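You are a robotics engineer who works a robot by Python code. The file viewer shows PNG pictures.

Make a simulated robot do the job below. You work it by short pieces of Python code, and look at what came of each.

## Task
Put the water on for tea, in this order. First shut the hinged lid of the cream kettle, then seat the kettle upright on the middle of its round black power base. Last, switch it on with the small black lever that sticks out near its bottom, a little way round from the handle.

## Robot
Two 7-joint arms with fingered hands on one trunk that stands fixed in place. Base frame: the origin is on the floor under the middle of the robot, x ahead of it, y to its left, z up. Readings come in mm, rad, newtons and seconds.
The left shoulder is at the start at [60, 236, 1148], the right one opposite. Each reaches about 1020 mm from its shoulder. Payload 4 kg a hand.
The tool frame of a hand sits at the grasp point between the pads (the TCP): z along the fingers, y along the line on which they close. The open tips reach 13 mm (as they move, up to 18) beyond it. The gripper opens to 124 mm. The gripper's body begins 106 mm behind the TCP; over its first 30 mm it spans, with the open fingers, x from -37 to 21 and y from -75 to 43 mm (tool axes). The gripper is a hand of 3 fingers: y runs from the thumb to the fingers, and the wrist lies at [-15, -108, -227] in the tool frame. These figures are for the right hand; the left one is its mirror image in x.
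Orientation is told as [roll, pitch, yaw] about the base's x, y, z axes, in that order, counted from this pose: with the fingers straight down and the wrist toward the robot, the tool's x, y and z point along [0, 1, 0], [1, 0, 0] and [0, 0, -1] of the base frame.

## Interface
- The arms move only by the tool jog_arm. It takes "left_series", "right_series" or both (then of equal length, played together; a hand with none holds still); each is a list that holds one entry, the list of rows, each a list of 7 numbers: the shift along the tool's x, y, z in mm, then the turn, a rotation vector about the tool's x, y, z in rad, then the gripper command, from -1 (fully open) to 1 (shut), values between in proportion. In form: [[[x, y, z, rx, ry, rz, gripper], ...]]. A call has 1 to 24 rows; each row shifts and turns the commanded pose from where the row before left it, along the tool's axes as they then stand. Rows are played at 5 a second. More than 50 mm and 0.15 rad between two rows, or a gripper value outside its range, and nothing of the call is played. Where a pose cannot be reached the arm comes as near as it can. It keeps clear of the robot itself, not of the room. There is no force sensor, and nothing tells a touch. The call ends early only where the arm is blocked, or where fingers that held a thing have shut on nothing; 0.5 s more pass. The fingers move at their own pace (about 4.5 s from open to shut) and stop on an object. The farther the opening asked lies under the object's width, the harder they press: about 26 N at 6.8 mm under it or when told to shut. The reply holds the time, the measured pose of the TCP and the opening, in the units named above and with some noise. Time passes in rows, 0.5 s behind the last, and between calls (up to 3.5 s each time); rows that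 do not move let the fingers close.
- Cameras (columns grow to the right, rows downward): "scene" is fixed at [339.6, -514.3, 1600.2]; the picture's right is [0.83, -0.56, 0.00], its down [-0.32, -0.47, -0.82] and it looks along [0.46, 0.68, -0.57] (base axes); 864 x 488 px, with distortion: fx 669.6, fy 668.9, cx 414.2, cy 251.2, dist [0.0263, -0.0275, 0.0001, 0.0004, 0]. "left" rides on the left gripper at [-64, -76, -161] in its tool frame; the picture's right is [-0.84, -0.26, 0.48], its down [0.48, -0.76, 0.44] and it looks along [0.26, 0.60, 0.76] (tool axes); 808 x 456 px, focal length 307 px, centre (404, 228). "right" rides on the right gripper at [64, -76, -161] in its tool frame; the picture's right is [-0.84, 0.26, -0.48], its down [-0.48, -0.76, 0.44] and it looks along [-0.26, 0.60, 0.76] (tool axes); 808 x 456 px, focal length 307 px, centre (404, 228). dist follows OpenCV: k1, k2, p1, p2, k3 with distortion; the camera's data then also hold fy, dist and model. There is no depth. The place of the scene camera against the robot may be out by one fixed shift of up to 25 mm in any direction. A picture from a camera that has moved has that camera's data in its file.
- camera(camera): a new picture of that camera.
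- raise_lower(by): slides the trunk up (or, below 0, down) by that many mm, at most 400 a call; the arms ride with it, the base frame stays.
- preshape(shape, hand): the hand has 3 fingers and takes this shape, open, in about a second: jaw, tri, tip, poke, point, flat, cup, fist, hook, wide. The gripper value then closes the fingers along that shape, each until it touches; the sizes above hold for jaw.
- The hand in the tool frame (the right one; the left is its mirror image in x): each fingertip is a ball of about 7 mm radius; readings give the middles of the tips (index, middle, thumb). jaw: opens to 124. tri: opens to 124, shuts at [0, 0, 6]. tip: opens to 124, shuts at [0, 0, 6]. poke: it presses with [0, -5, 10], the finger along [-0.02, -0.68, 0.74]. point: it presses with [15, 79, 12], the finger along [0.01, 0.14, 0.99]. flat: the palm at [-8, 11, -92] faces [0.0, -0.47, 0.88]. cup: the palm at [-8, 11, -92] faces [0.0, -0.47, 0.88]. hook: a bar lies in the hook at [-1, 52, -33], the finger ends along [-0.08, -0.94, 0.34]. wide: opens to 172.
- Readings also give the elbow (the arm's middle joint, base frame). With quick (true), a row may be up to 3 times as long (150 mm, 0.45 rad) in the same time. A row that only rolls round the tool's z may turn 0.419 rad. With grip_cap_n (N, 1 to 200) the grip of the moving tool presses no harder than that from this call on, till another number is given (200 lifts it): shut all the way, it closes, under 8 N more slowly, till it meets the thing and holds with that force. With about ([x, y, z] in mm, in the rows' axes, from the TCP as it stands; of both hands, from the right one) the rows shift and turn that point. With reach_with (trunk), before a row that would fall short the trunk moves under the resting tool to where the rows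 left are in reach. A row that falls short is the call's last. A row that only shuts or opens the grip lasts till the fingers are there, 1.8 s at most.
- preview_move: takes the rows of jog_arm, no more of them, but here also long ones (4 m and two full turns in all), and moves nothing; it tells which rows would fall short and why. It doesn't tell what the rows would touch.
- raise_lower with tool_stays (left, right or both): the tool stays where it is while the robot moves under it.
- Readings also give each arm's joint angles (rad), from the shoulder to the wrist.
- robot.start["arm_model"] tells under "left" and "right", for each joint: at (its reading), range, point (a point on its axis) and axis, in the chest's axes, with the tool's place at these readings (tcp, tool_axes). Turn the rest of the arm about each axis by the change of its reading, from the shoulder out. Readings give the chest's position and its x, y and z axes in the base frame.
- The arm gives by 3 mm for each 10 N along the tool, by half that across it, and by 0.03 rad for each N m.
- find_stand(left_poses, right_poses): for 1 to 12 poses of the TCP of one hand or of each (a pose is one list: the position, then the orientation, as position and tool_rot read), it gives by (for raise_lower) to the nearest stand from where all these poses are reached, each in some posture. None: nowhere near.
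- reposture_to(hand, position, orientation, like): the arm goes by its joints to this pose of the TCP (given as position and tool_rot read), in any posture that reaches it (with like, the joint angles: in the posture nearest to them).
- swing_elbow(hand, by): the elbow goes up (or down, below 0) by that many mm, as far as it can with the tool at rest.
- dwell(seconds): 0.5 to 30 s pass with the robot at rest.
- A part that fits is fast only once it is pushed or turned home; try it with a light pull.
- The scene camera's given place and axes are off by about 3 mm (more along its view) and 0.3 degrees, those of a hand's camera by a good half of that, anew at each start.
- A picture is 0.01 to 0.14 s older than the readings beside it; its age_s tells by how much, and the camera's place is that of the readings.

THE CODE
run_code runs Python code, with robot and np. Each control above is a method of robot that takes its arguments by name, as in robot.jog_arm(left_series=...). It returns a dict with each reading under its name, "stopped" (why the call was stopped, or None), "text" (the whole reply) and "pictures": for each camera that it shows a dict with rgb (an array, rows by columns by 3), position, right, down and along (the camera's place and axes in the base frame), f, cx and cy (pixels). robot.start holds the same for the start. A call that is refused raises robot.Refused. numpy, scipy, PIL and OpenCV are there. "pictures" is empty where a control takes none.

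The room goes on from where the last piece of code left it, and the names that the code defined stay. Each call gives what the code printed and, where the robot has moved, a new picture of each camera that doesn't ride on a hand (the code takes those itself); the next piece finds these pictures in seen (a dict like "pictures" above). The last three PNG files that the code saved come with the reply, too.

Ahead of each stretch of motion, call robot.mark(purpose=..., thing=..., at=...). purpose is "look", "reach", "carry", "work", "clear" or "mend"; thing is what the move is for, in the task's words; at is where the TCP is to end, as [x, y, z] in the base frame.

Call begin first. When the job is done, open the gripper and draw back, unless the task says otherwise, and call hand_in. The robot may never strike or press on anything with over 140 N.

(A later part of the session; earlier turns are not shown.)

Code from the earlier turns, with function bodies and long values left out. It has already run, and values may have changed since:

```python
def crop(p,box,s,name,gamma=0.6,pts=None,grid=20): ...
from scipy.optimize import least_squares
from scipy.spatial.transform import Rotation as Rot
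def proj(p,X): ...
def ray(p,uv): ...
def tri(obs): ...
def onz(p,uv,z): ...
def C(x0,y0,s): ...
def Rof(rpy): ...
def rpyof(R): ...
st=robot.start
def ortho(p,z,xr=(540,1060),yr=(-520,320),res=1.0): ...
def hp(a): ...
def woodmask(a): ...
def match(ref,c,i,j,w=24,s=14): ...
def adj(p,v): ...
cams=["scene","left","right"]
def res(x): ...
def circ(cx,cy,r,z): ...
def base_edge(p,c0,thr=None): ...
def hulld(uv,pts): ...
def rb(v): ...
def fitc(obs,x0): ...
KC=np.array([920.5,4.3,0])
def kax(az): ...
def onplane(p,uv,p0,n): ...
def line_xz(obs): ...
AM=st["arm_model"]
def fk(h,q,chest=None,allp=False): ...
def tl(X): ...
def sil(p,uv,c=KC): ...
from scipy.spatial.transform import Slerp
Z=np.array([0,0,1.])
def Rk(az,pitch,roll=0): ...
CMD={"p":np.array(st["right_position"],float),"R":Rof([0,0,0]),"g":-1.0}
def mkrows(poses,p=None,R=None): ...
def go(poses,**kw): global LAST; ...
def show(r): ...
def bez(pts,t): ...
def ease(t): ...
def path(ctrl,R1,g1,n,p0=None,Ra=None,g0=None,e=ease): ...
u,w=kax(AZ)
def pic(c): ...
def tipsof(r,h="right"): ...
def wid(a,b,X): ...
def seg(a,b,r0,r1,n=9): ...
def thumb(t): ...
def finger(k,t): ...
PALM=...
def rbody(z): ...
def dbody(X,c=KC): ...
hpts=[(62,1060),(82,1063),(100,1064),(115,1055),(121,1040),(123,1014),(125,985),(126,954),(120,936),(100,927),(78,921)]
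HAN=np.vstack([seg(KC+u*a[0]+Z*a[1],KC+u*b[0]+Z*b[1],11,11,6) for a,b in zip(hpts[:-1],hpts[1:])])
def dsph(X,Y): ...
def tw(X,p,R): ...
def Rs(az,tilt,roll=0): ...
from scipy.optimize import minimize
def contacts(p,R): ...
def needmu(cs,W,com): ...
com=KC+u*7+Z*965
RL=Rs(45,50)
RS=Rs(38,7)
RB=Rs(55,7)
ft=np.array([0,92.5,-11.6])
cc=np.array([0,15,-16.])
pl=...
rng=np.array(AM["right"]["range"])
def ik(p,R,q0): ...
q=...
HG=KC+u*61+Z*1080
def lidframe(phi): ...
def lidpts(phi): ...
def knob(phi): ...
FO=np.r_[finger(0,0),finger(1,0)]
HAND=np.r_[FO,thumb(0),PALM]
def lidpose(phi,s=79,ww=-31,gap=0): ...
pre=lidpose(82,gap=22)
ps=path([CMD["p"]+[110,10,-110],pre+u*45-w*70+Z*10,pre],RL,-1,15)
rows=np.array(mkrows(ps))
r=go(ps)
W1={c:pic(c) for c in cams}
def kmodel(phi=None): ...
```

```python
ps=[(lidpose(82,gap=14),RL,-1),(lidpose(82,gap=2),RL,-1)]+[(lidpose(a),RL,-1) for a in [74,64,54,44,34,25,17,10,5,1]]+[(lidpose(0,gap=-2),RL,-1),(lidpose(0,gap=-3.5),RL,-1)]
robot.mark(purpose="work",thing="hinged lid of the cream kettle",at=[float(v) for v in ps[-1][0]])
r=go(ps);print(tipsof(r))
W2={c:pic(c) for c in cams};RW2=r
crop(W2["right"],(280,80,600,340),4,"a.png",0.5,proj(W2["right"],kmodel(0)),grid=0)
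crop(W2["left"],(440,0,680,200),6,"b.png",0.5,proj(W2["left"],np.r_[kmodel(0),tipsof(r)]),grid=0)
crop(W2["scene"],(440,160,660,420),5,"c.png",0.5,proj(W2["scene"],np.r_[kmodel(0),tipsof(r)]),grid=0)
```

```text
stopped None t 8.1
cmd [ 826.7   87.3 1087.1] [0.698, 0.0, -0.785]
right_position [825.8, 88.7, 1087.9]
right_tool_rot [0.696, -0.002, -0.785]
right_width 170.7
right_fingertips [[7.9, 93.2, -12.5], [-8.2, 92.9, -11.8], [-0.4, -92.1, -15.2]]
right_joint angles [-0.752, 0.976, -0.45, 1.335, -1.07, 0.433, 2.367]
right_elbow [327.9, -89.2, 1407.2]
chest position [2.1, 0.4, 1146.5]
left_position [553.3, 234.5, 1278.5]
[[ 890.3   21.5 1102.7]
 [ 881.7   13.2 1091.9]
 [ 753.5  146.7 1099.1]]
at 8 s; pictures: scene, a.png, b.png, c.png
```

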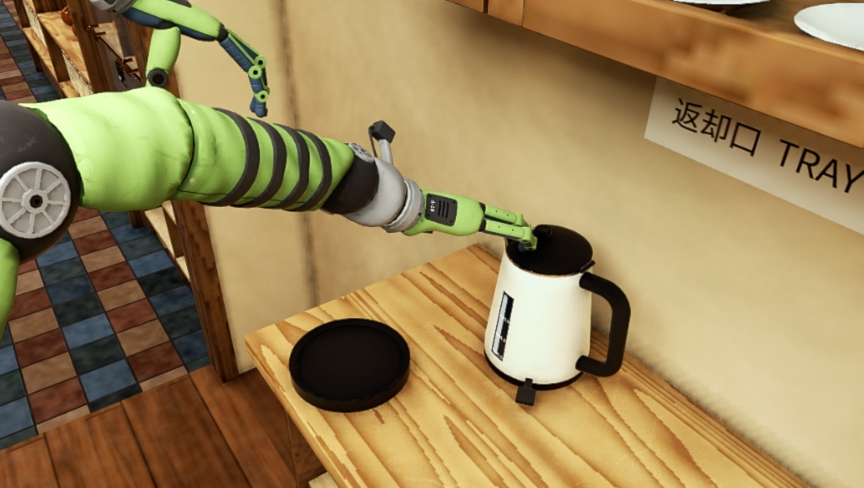

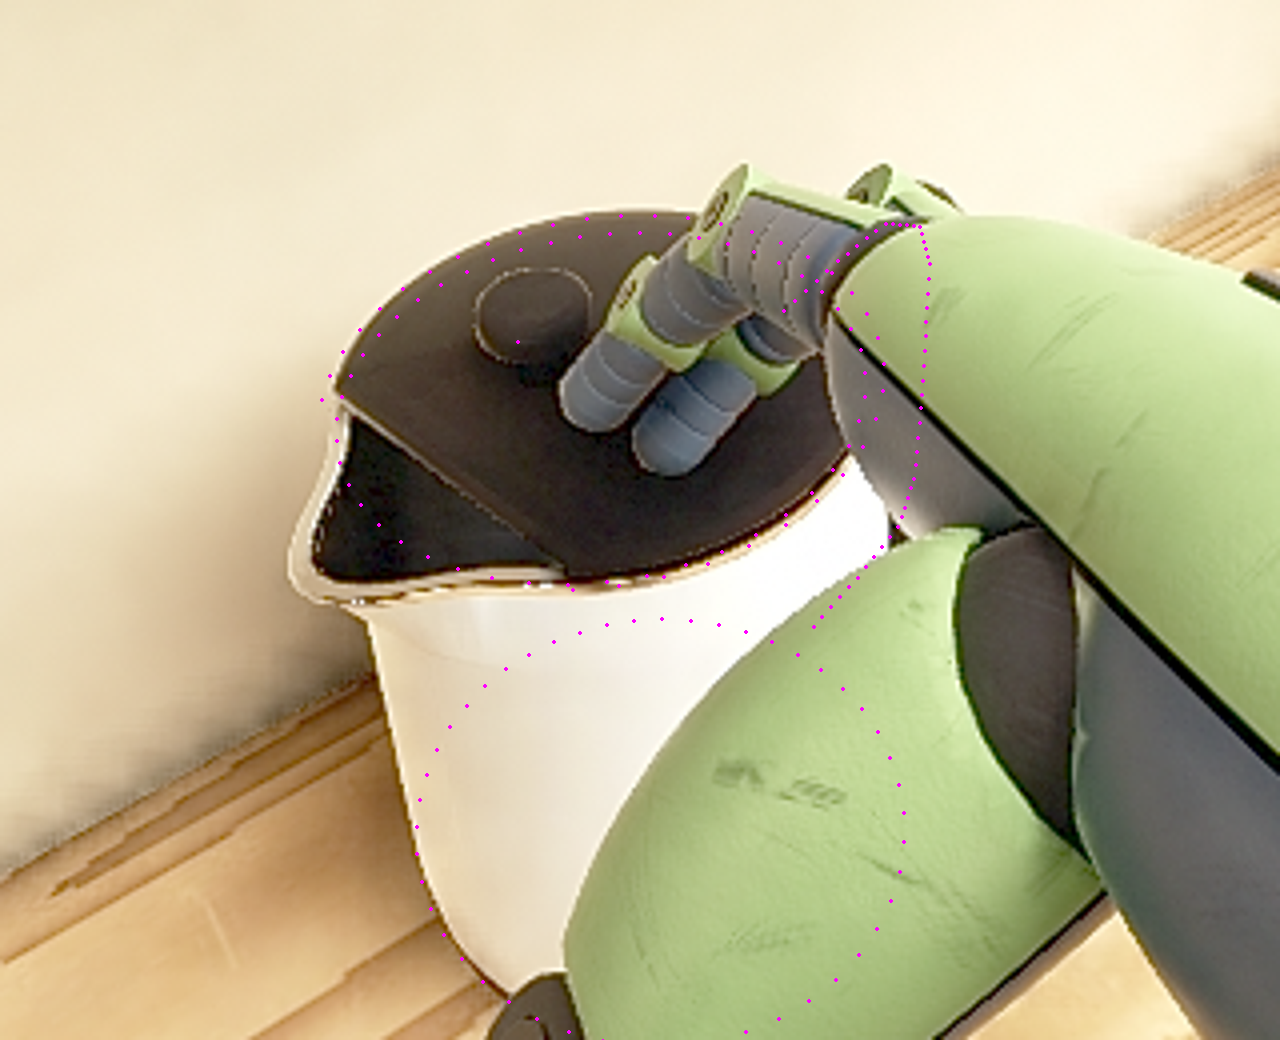

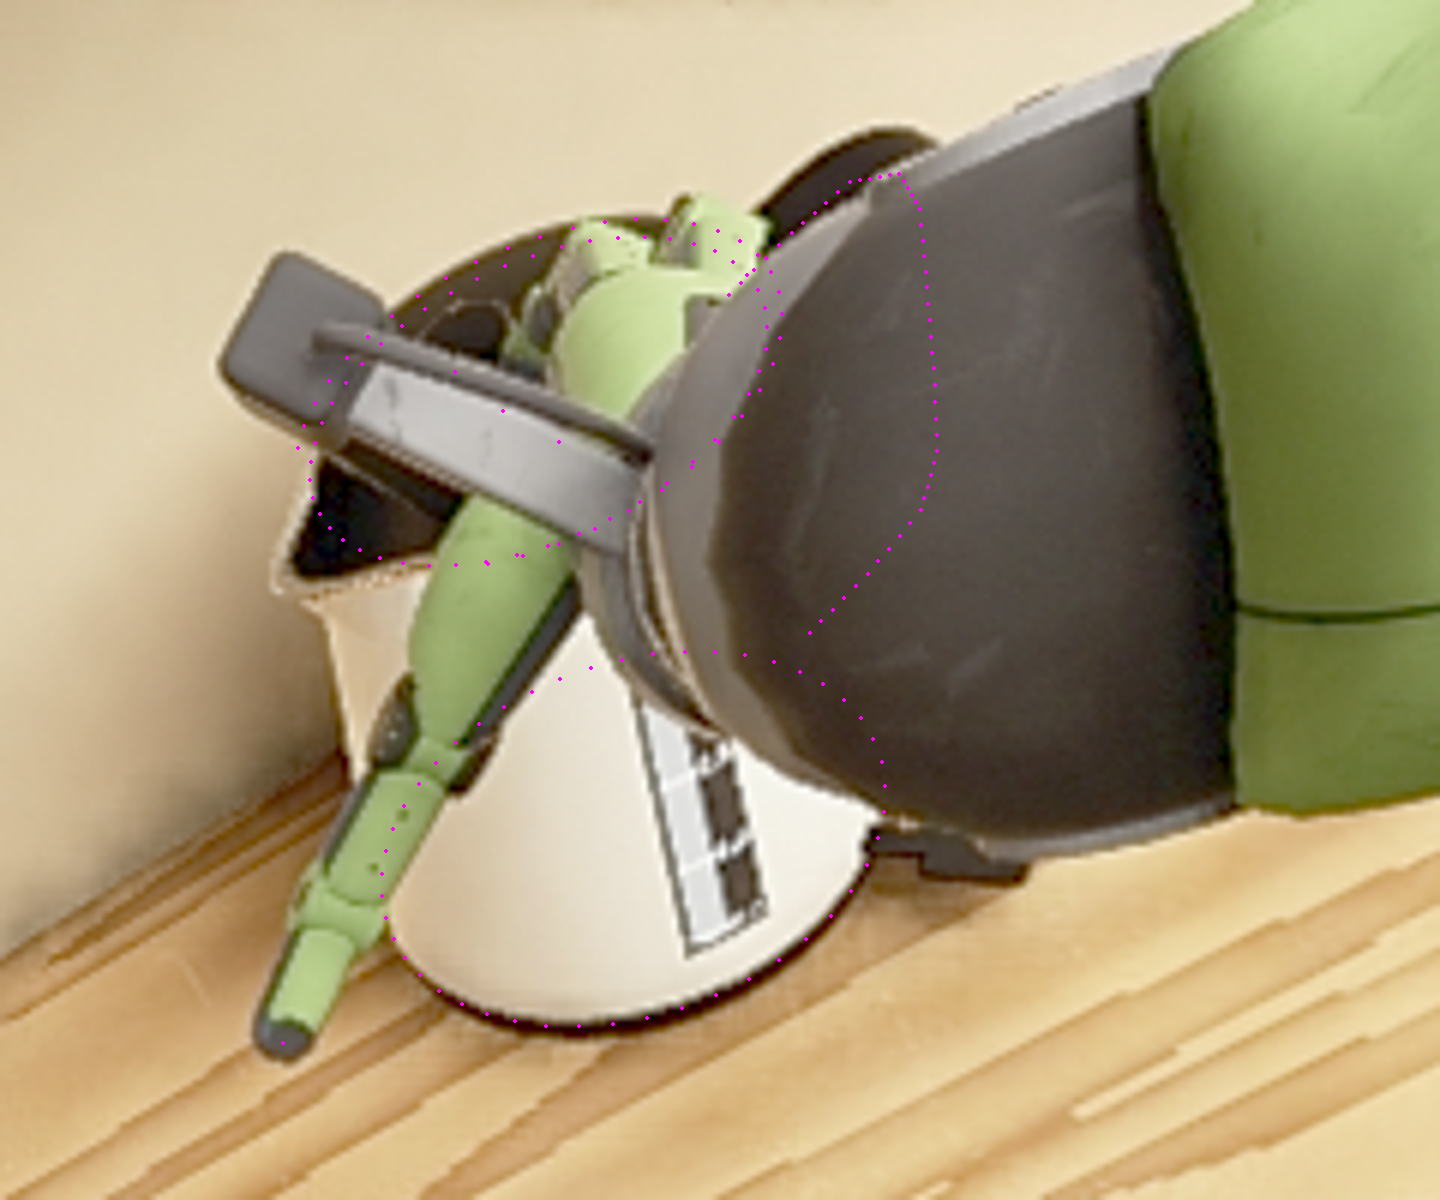

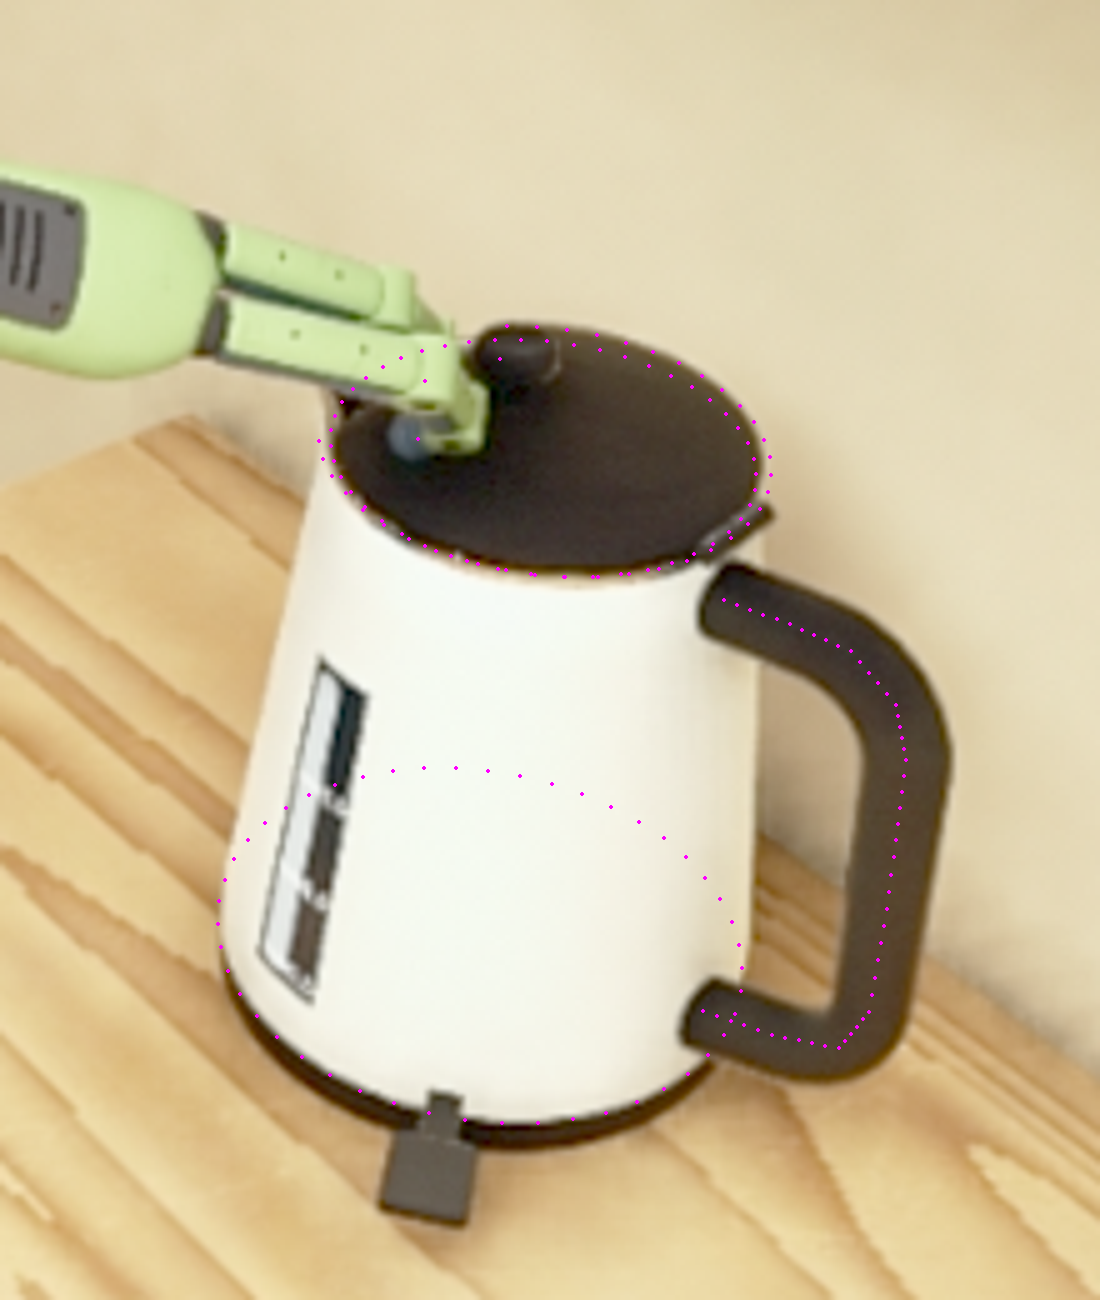

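```python
s5=C(440,160,5);r5=C(280,80,4)
print("knob top",tri([(W2["scene"],s5(517,349)),(W2["right"],r5(534,314))]))
print("lid edge",fitc([(W2["scene"],[s5(*a) for a in [(335,460),(380,520),(470,562),(570,576),(660,567),(761,465),(735,400),(650,344),(560,323)]]),(W2["right"],[r5(*a) for a in [(336,385),(380,305),(480,240),(620,210),(690,213),(580,579),(700,564),(790,514),(840,460)]])],[920,4,59,1081]))
KN=np.r_[lidpts(0)[::3],knob(0),[np.r_[KC-u*72+Z*1074,7]],[np.r_[HG+w*18,3]],[np.r_[HG-w*18,3]]]
def clear(p,R):
    X=tw(HAND,p,R);return np.array([dbody(X).min(),dsph(X,HAN),dsph(X,KN)])
RS=Rs(38,6);cc=np.array([0,16,-15.]);PG=KC+Z*1027-RS@cc
RP=Rs(30,8)
f0=CMD["p"]+RL@ft
fpre=KC+u*87-w*32+Z*1025
ctrl=[f0,f0+Z*38+u*8-w*14,KC+u*85-w*75+Z*1100,KC+u*92-w*68+Z*1028,fpre]
sl=Slerp([0,1],Rot.from_matrix([RL,RP]))
n=12;ps=[]
for t in np.arange(1,n+1)/n:
    e=ease(t);R=sl(min(1,e*1.05)).as_matrix();ps.append((bez(ctrl,e)-R@ft,R,-1))
for p,R,g in ps: print(p,clear(p,R))
rows=np.array(mkrows(ps));print(np.linalg.norm(rows[:,:3],axis=1).max(),np.linalg.norm(rows[:,3:6],axis=1).max())
fg=PG+RS@ft;print((fg-KC)@u,(fg-KC)@w,fg[2])
sl2=Slerp([0,1],Rot.from_matrix([RP,RS]))
for t in np.arange(1,9)/8:
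    e=ease(t);R=sl2(e).as_matrix();p=bez([fpre,KC+u*86+w*10+Z*1024,fg],e)-R@ft;print(p,clear(p,R))
```

```text
knob top (array([ 918.3,   16.3, 1104.9]), [[-0.3, 0.5], [-0.4, -0.8]])
lid edge (array([ 920. ,    3.4,   60. , 1081.7]), np.float64(0.9670605863412851))
[ 826.3   86.8 1089.5] [ 2.4 72.8 -0.9]
[ 825.    83.7 1095.2] [ 8.  73.5  4.9]
[ 823.2   74.9 1100.3] [12.8 71.1 10.1]
[ 821.6   59.  1100.4] [12.4 64.2 10.9]
[ 821.2   38.2 1092.7] [ 7.8 54.8  7.4]
[ 823.4   17.8 1077.9] [15.9 48.1 15.5]
[ 829.     2.9 1059.5] [26.3 42.1 27.8]
[ 837.8   -4.6 1042.6] [30.4 37.9 40.1]
[ 848.5   -5.7 1031. ] [28.  34.7 45.2]
[ 858.8   -3.7 1025.6] [23.2 31.  46.7]
[ 865.5   -1.8 1023.7] [19.8 27.3 46.1]
[ 867.8   -1.1 1023.4] [18.6 25.7 45.6]
25.331097523158643 0.1054960705859844
65.95803170900058 38.90015097922769 1026.64460322489
[ 870.4   -0.6 1023.3] [17.4 23.5 44.9]
[ 877.8    0.9 1023.3] [14.3 18.2 43.7]
[ 888.     4.  1023.3] [10.5 13.2 42.9]
[ 899.     8.6 1023.6] [ 7.1 10.3 41.1]
[ 908.9   14.4 1024.1] [ 4.6  7.1 38.8]
[ 916.4   20.2 1024.7] [ 3.1  5.4 34. ]
[ 920.9   24.5 1025.2] [ 2.4  4.  31.2]
[ 922.4   26.1 1025.4] [ 2.2  3.5 30.2]
at 8 s; pictures: none, as the robot has not moved
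```

```python
robot.mark(purpose="reach",thing="cream kettle",at=[float(v) for v in PG])
r=go(ps)
W3={c:pic(c) for c in cams};RW3=r
crop(W3["right"],(200,40,620,440),3,"a.png",0.7,proj(W3["right"],np.r_[kmodel(0),circ(*KC[:2],66,1025)[::10]]),grid=0)
crop(W3["left"],(440,0,680,200),6,"b.png",0.6,proj(W3["left"],np.r_[kmodel(0),tipsof(r)]),grid=0)
crop(W3["scene"],(420,180,660,420),5,"c.png",0.6,proj(W3["scene"],np.r_[kmodel(0),tipsof(r)]),grid=0)
```

```text
stopped None t 11.2
cmd [ 867.8   -1.1 1023.4] [1.431, 0.0, -1.047]
right_position [867.3, -2.2, 1023.0]
right_tool_rot [1.429, -0.005, -1.05]
right_width 170.7
right_fingertips [[7.9, 93.2, -12.5], [-9.1, 93.1, -11.2], [-0.4, -92.1, -15.2]]
right_joint angles [-1.072, 1.908, -1.508, 1.553, 0.344, -0.346, 2.679]
right_elbow [274.7, 98.1, 1128.0]
chest position [1.4, 1.7, 1146.1]
left_position [553.4, 234.5, 1278.3]
at 11 s; pictures: scene, a.png, b.png, c.png
```

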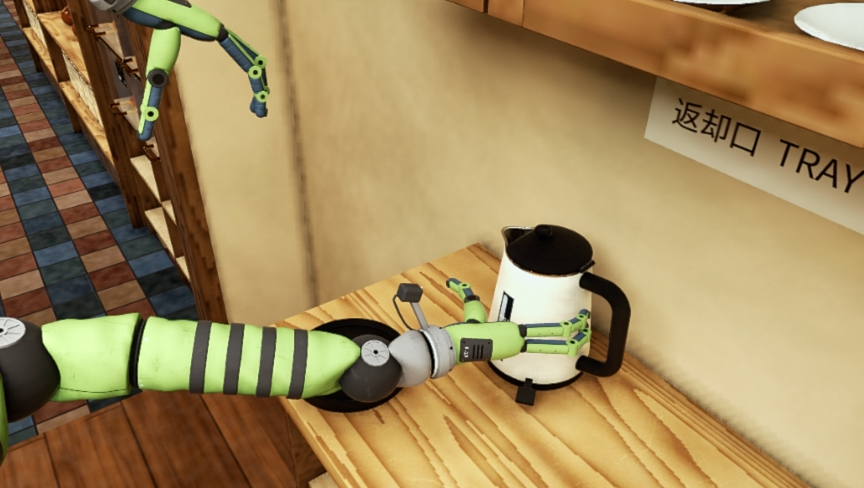

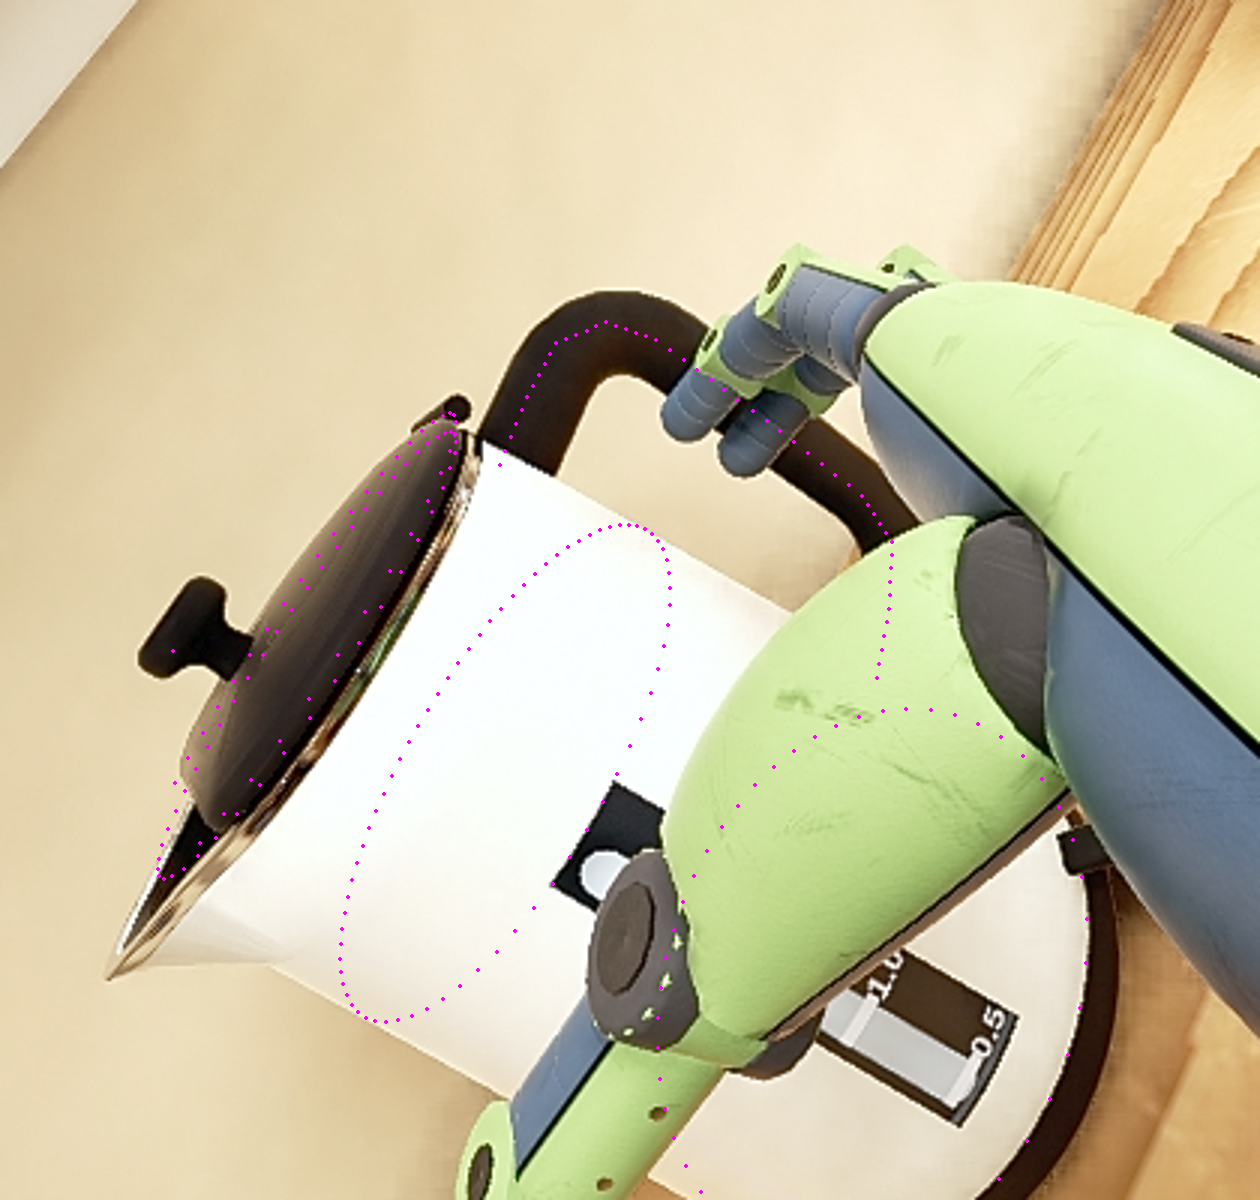

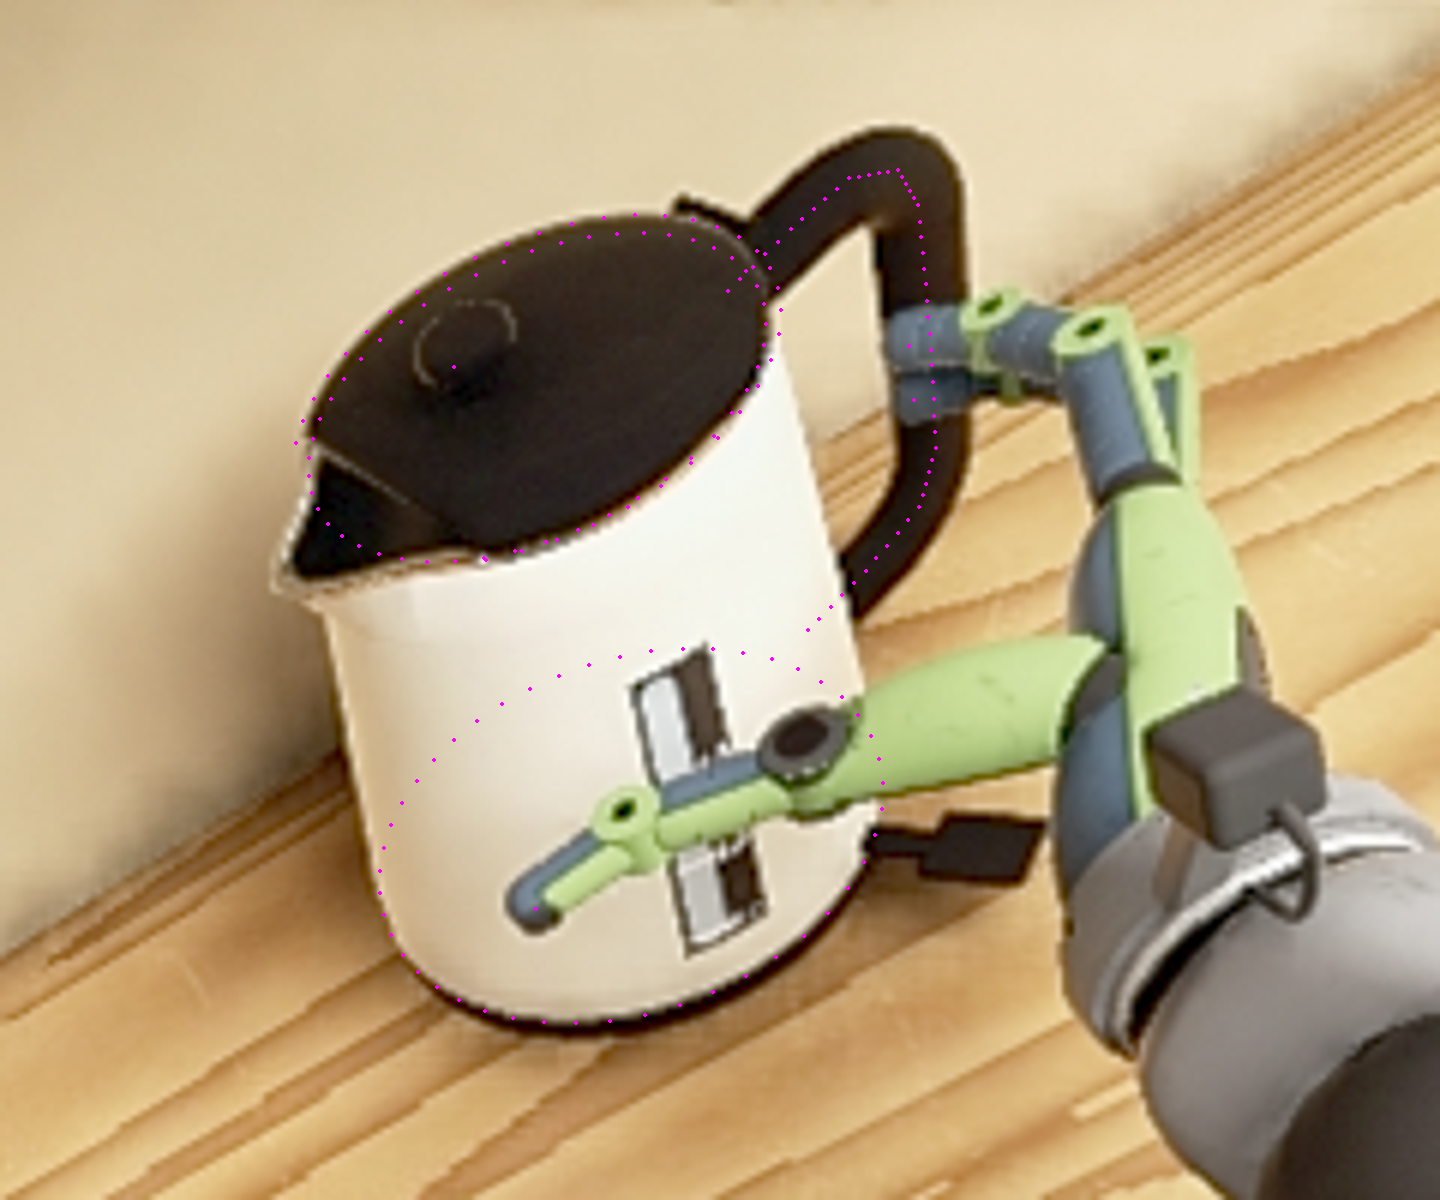

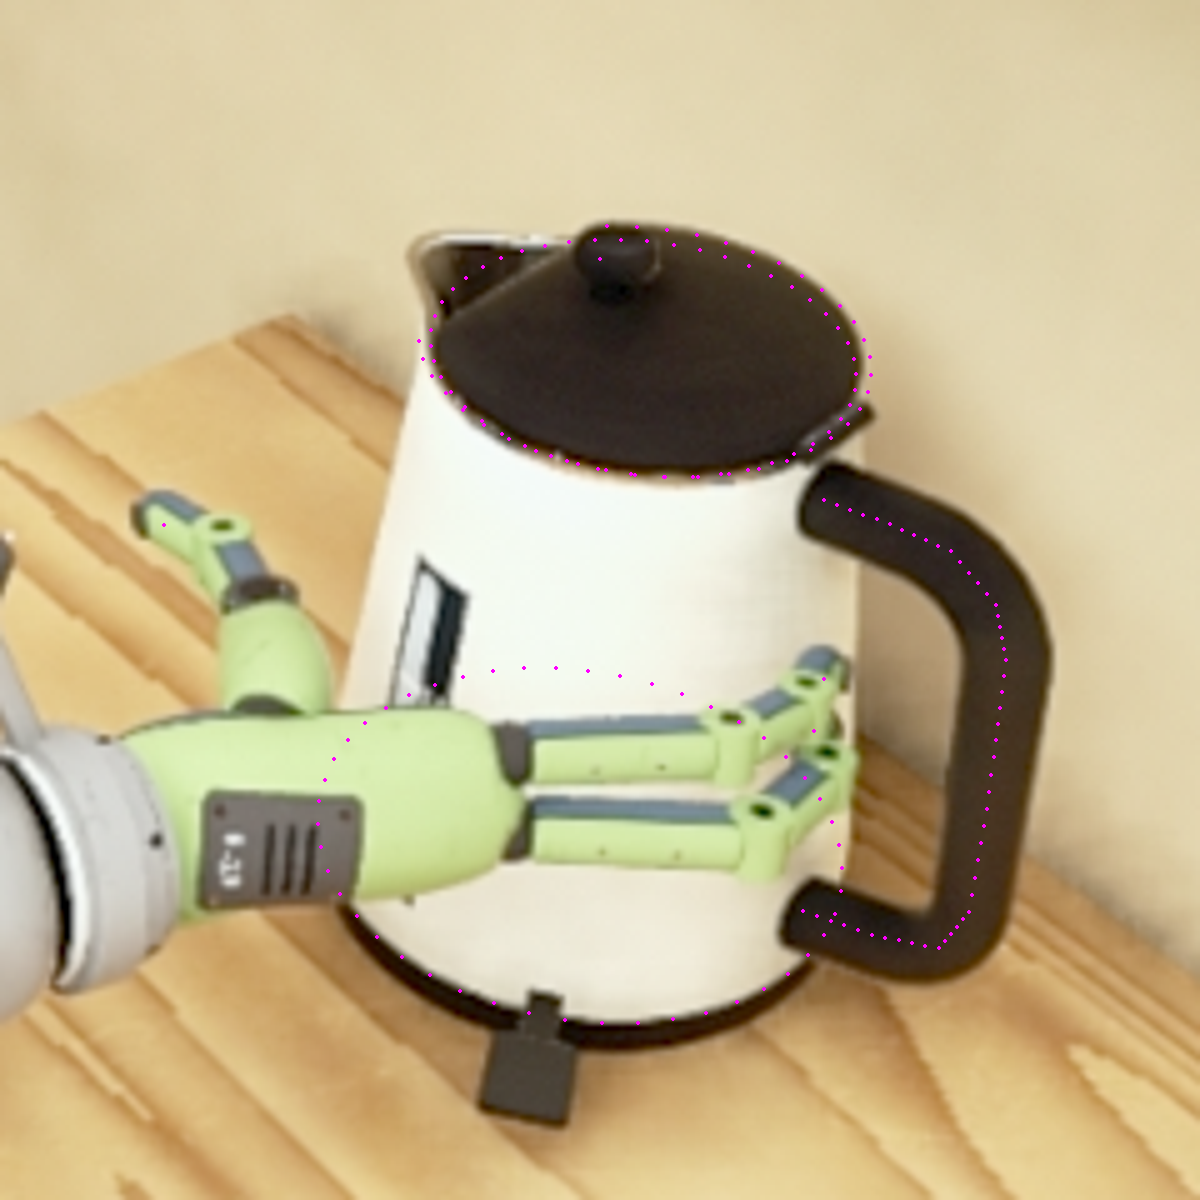

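```python
ins=[]
for t in np.arange(1,9)/8:
    e=ease(t);R=sl2(e).as_matrix();ins.append((bez([fpre,KC+u*86+w*10+Z*1024,fg],e)-R@ft,R,-1))
BC=np.array([673,138.4,0])
for azb in [38,50,62]:
    RB=Rs(azb,6)
    pl=[ins[3],ins[-1],(PG+Z*45,RS,-1),(BC+Z*1072-RB@cc,RB,-1),(BC+Z*1040-RB@cc,RB,-1),(BC+Z*1040-RB@(cc+[0,-8,100]),RB,-1)]
    r=robot.preview_move(right_series=[mkrows(pl)]);print(azb,r["text"]);print([k for k in r])
r6=C(200,40,3)
print([sil(W3["right"],r6(*a)) for a in [(556,474),(660,535),(780,607)]],[sil(W3["right"],r6(*a)) for a in [(280,968),(380,1025),(505,1097)]])
print([((X-KC)@u,X[2]) for X in [onplane(W3["right"],r6(*a),KC,w) for a in [(558,465),(575,422),(597,382),(622,374),(660,393)]]])
```

```text
38 every row is in reach
right fingertips at the last pose, as now bent (base frame): [[649.0, 11.0, 1059.0], [648.0, 10.0, 1042.0], [532.0, 155.0, 1051.0]]
['stopped', 'text', 'every row is in reach', 'right fingertips at the last pose, as now bent (base frame)', 'pictures']
50 every row is in reach
right fingertips at the last pose, as now bent (base frame): [[676.0, 9.0, 1059.0], [675.0, 8.0, 1042.0], [532.0, 125.0, 1051.0]]
['stopped', 'text', 'every row is in reach', 'right fingertips at the last pose, as now bent (base frame)', 'pictures']
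62 every row is in reach
right fingertips at the last pose, as now bent (base frame): [[702.0, 13.0, 1059.0], [702.0, 11.0, 1042.0], [537.0, 96.0, 1051.0]]
['stopped', 'text', 'every row is in reach', 'right fingertips at the last pose, as now bent (base frame)', 'pictures']
[(np.float64(63.9), 1053), (np.float64(66.9), 1022), (np.float64(70.5), 984)] [(np.float64(63.8), 1047), (np.float64(66.2), 1022), (np.float64(69.7), 987)]
[(np.float64(71.58688450648707), np.float64(1046.4937186292414)), (np.float64(84.72888440378632), np.float64(1048.395729750427)), (np.float64(98.48756611494929), np.float64(1048.7049852928449)), (np.float64(105.377584025508), np.float64(1043.6445558958628)), (np.float64(108.34692808190879), np.float64(1031.0778083893576))]
at 11 s; pictures: scene
```

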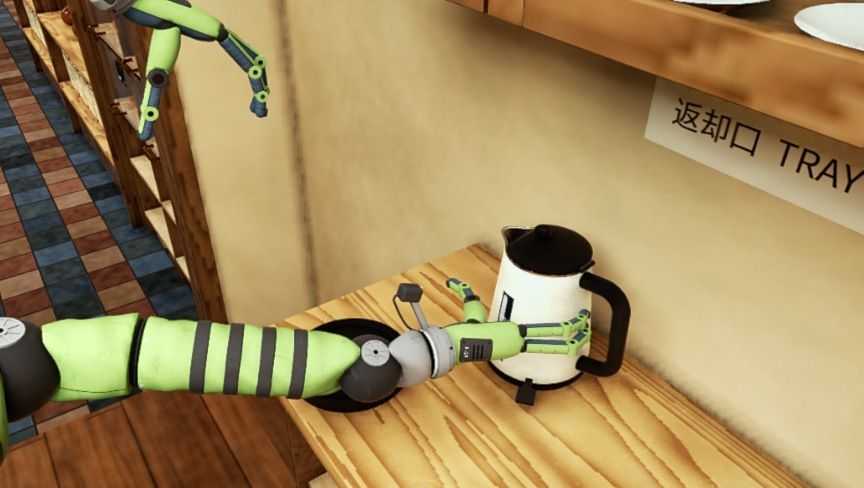

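```python
ins=[(p+np.array([0.4,0.9,0])*ease((i+1)/8),R,g) for i,(p,R,g) in enumerate(ins)]
robot.mark(purpose="reach",thing="cream kettle",at=[float(v) for v in ins[-1][0]])
r=go(ins+[(ins[-1][0],RS,1.0)])
W4={c:pic(c) for c in cams};RW4=r
crop(W4["right"],(160,0,620,456),3,"a.png",0.7,proj(W4["right"],np.r_[kmodel(0),circ(*KC[:2],66,1025)[::10]]),grid=0)
crop(W4["left"],(440,0,680,200),6,"b.png",0.6,proj(W4["left"],np.r_[kmodel(0),tipsof(r)]),grid=0)
crop(W4["scene"],(420,180,660,420),5,"c.png",0.6,proj(W4["scene"],np.r_[kmodel(0),tipsof(r)]),grid=0)
print(r["text"])
```

```text
stopped None t 16.0
cmd [ 922.8   27.  1025.4] [1.466, 0.0, -0.908]
right_position [923.6, 24.6, 1027.3]
right_tool_rot [1.469, 0.008, -0.908]
right_width 118.6
right_fingertips [[7.5, 75.3, 1.3], [-9.0, 78.3, -1.0], [0.7, -61.1, 3.5]]
right_joint angles [-0.895, 1.787, -1.415, 1.314, 0.4, -0.449, 2.443]
right_elbow [332.7, 55.9, 1158.3]
chest position [3.3, 0.7, 1145.5]
left_position [553.6, 234.2, 1278.3]
time: 16.0
left_position: [553.6, 234.2, 1278.3]
left_tool_rot: [-0.001, 0.0, 0.0]
left_width: 123.9
left_shape: jaw
left_fingertips: [[-8.5, 69.0, 4.5], [9.4, 69.0, 4.8], [-0.8, -69.7, 1.8]]
left_joint angles: [-0.017, -0.024, 0.26, 1.85, -0.614, 0.826, 0.471]
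left_elbow: [88.9, 361.8, 1527.1]
right_position: [923.6, 24.6, 1027.3]
right_tool_rot: [1.469, 0.008, -0.908]
right_width: 118.6
right_shape: wide
right_fingertips: [[7.5, 75.3, 1.3], [-9.0, 78.3, -1.0], [0.7, -61.1, 3.5]]
right_joint angles: [-0.895, 1.787, -1.415, 1.314, 0.4, -0.449, 2.443]
right_elbow: [332.7, 55.9, 1158.3]
right joints allow a turn about the tool's z of: [3.491, -5.934]
trunk travel left (down, up): [-509.0, 81.0]
chest position: [3.3, 0.7, 1145.5]
chest axes: [[1.0, 0.0, -0.0024], [0.0, 1.0, -0.0008], [0.0024, 0.0008, 1.0]]
at 16 s; pictures: scene, a.png, b.png, c.png
```

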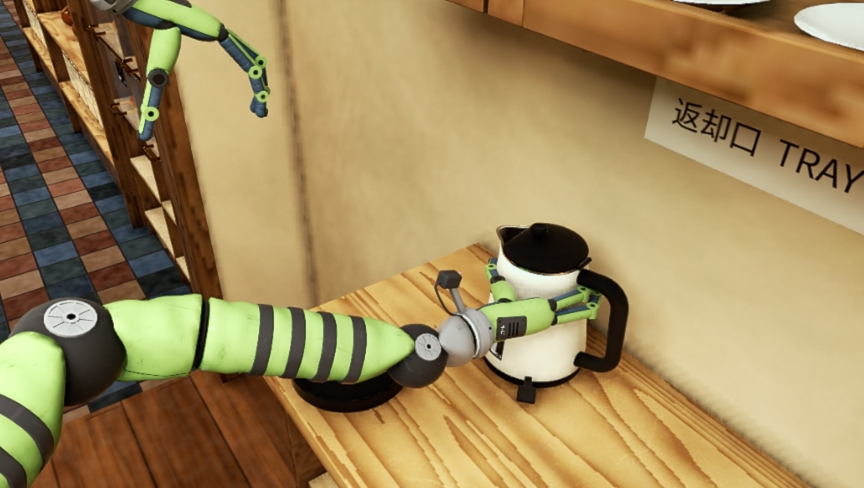

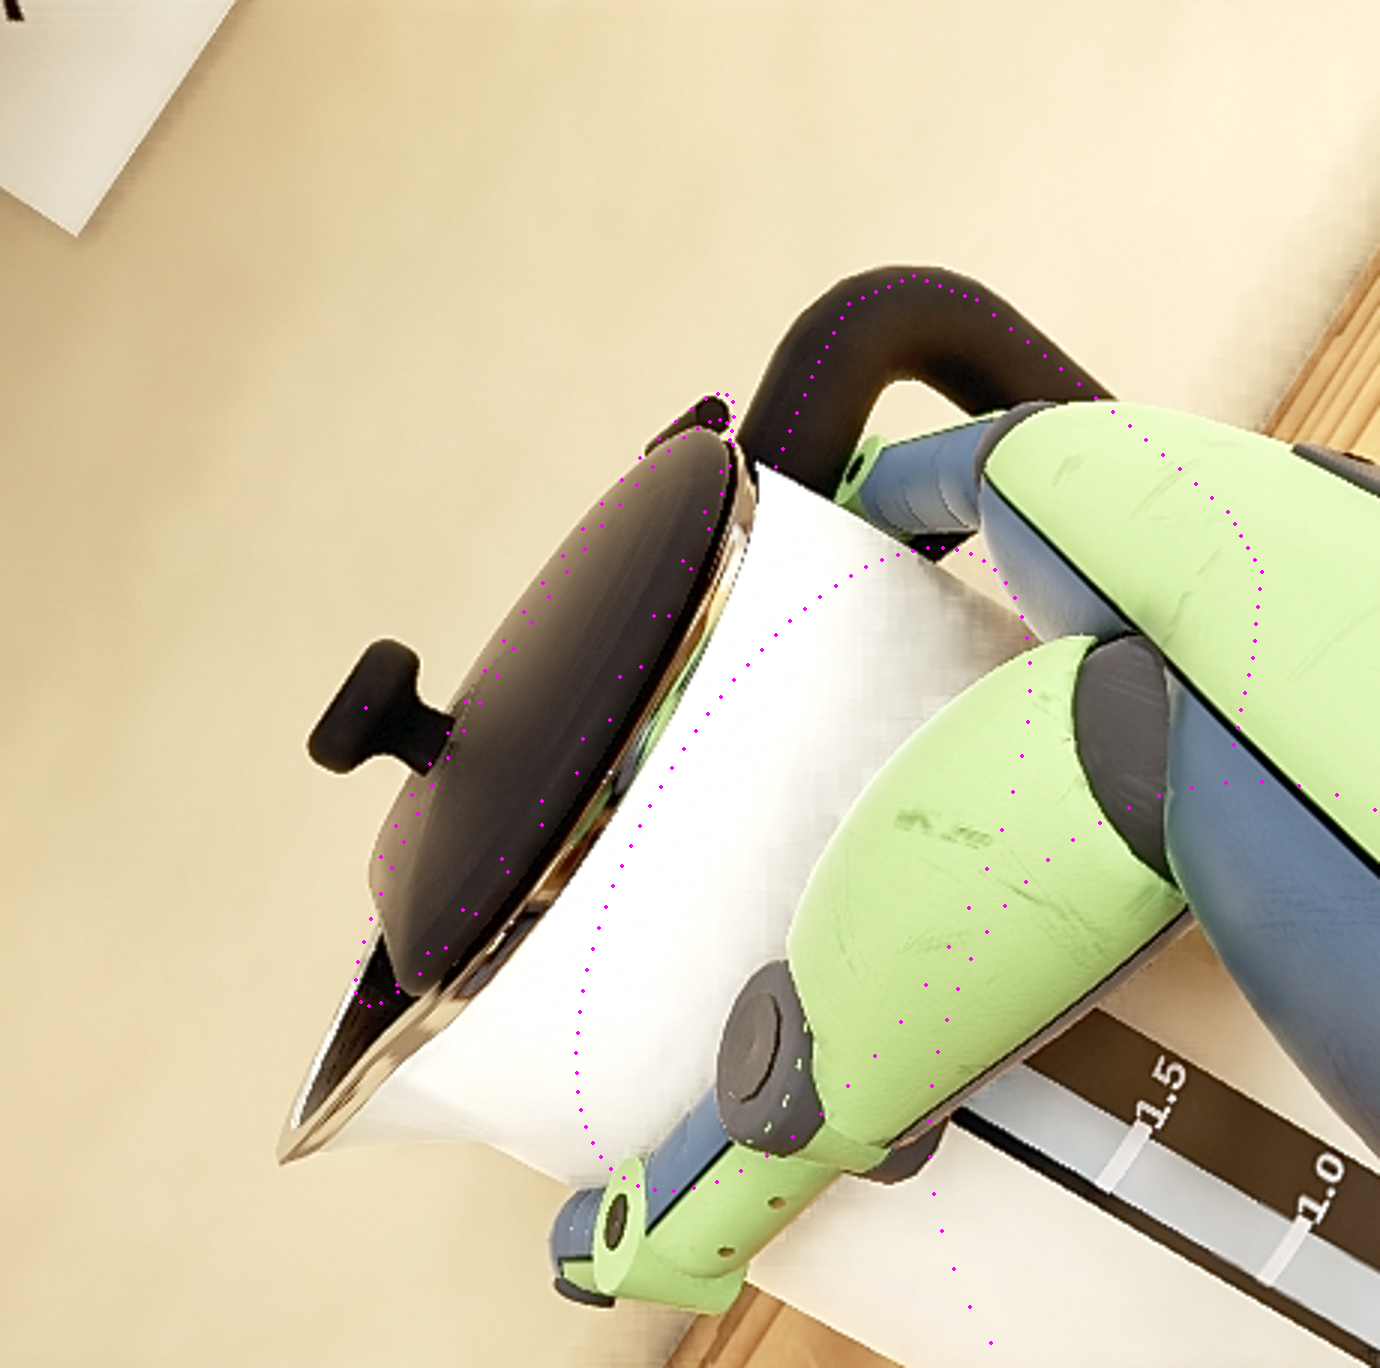

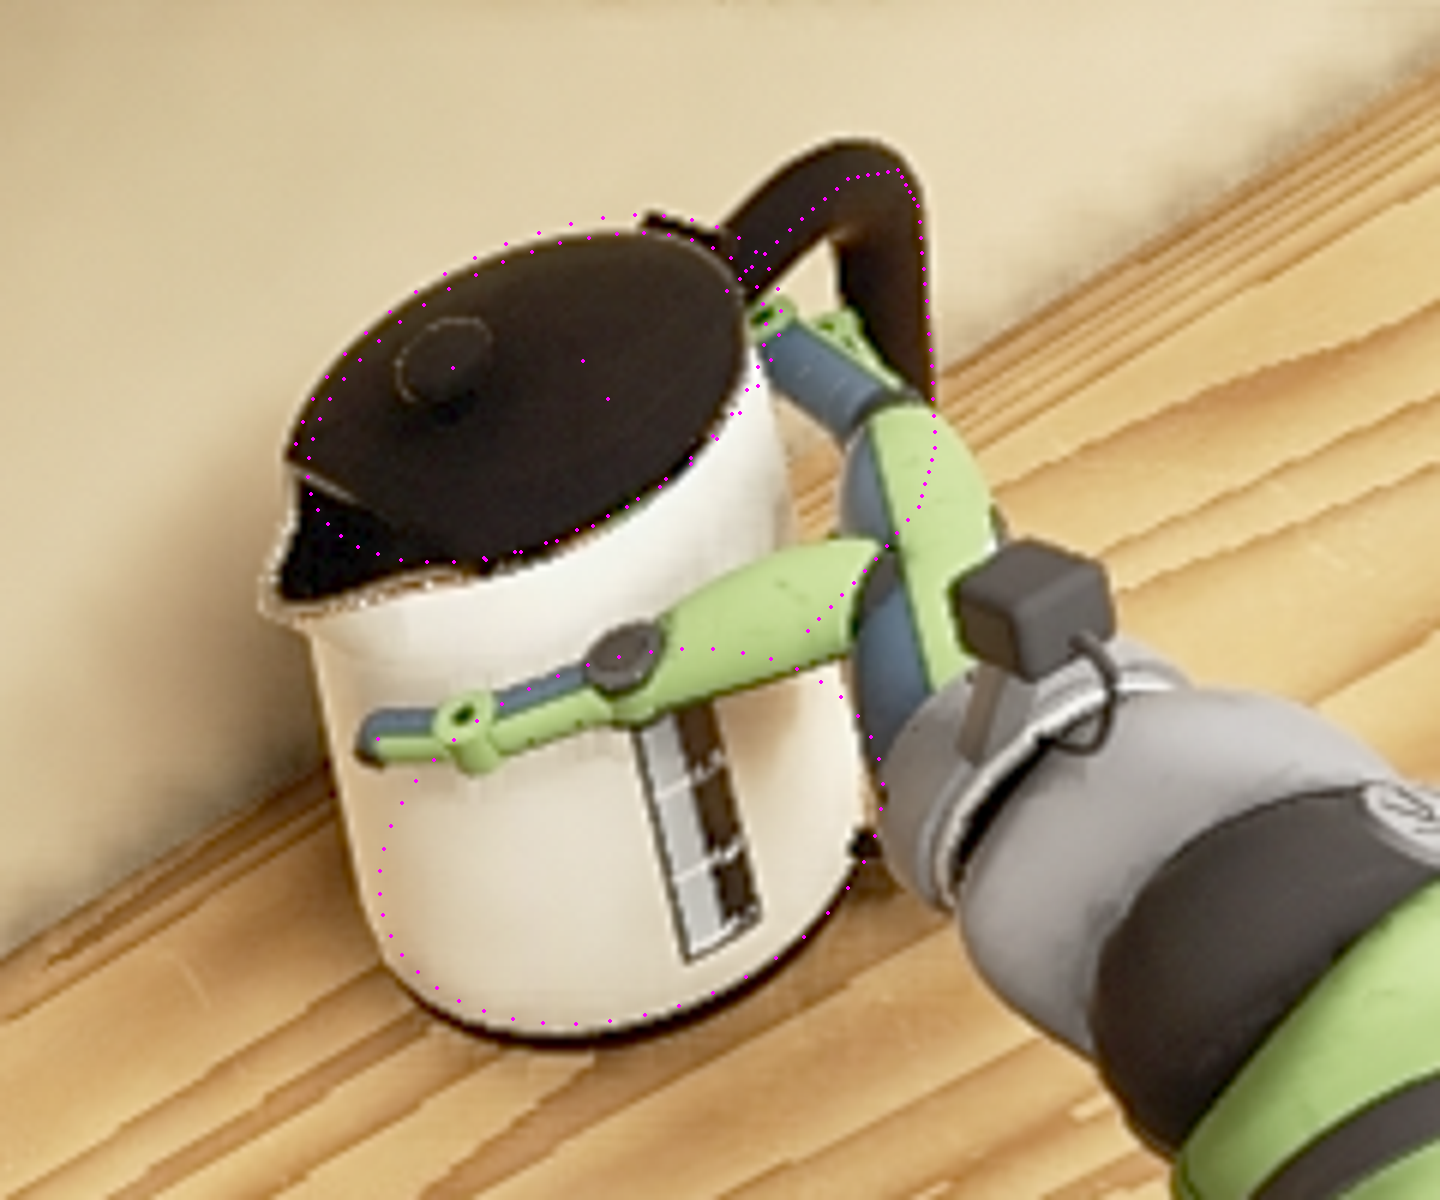

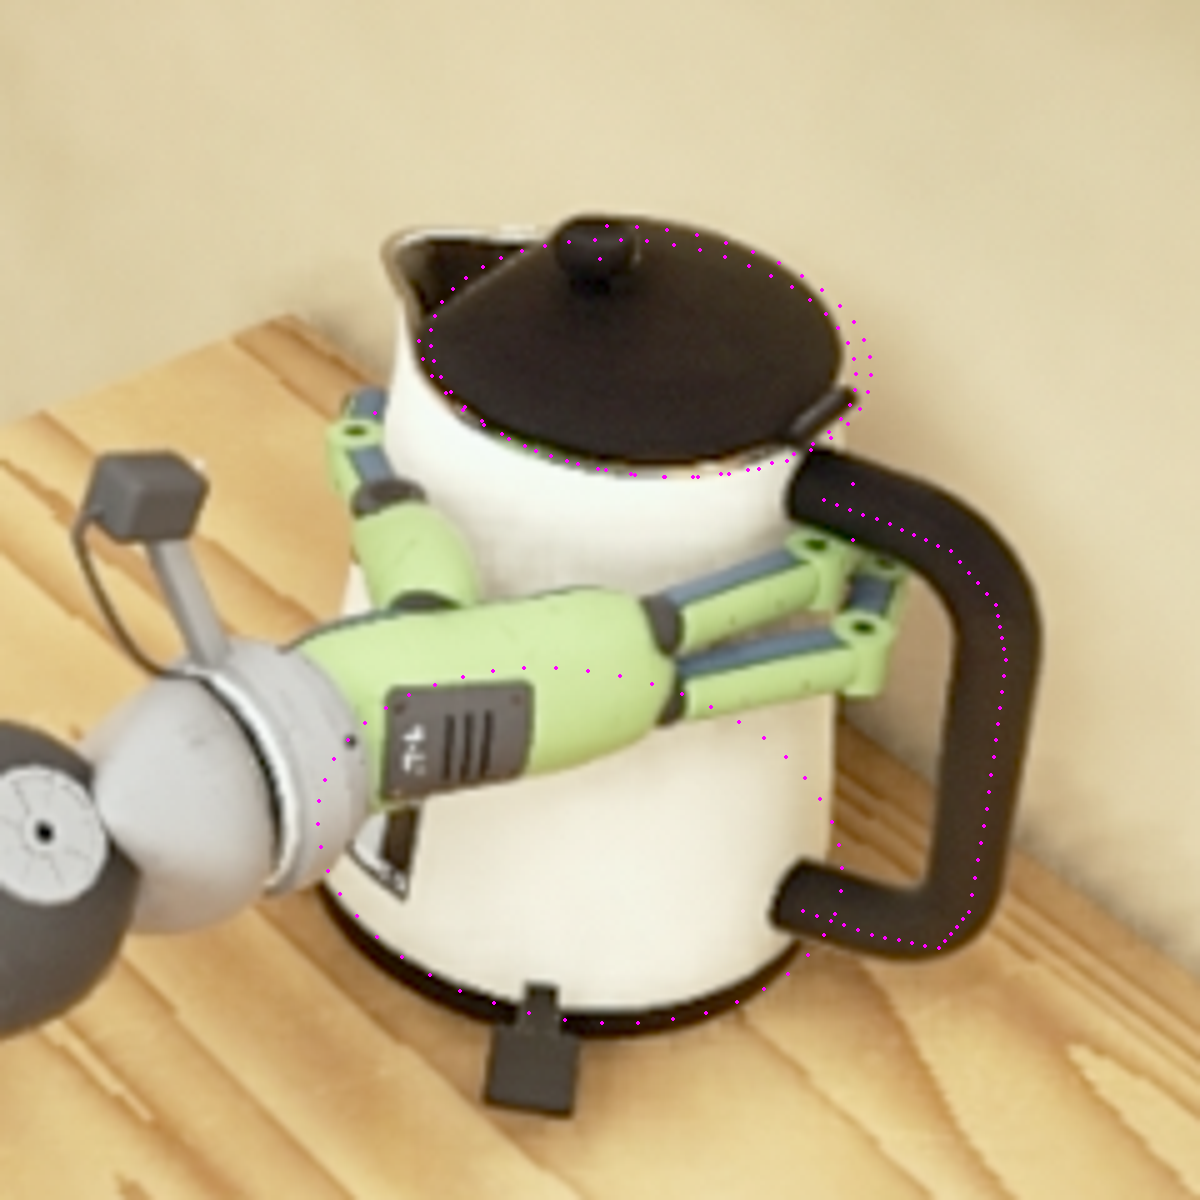

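```python
RB=Rs(55,6)
robot.mark(purpose="carry",thing="cream kettle",at=[float(v) for v in BC+Z*1042-RB@cc])
p0=CMD["p"]
r=go(path([p0+Z*30,p0+[-12,5,45]],RS,1.0,6))
W5={c:pic(c) for c in cams};RW5=r
D=np.array(r["right_position"])-RW4["right_position"]
crop(W5["right"],(160,0,620,456),3,"a.png",0.7,proj(W5["right"],kmodel(0)+D),grid=0)
crop(W5["left"],(440,0,680,200),6,"b.png",0.6,proj(W5["left"],np.r_[kmodel(0)+D,tipsof(r)]),grid=0)
crop(W5["scene"],(420,160,660,400),5,"c.png",0.6,proj(W5["scene"],np.r_[kmodel(0)+D,tipsof(r)]),grid=0)
```

```text
stopped None t 17.9
cmd [ 910.8   32.  1070.4] [1.466, 0.0, -0.908]
right_position [910.3, 30.9, 1070.7]
right_tool_rot [1.468, 0.001, -0.906]
right_width 124.8
right_fingertips [[6.0, 76.0, 0.3], [-10.4, 79.0, -1.4], [-1.2, -60.4, 4.7]]
right_joint angles [-0.958, 1.703, -1.4, 1.391, 0.311, -0.449, 2.459]
right_elbow [316.0, 64.8, 1197.8]
chest position [3.6, 0.1, 1145.7]
left_position [553.9, 234.6, 1276.4]
at 18 s; pictures: scene, a.png, b.png, c.png
```

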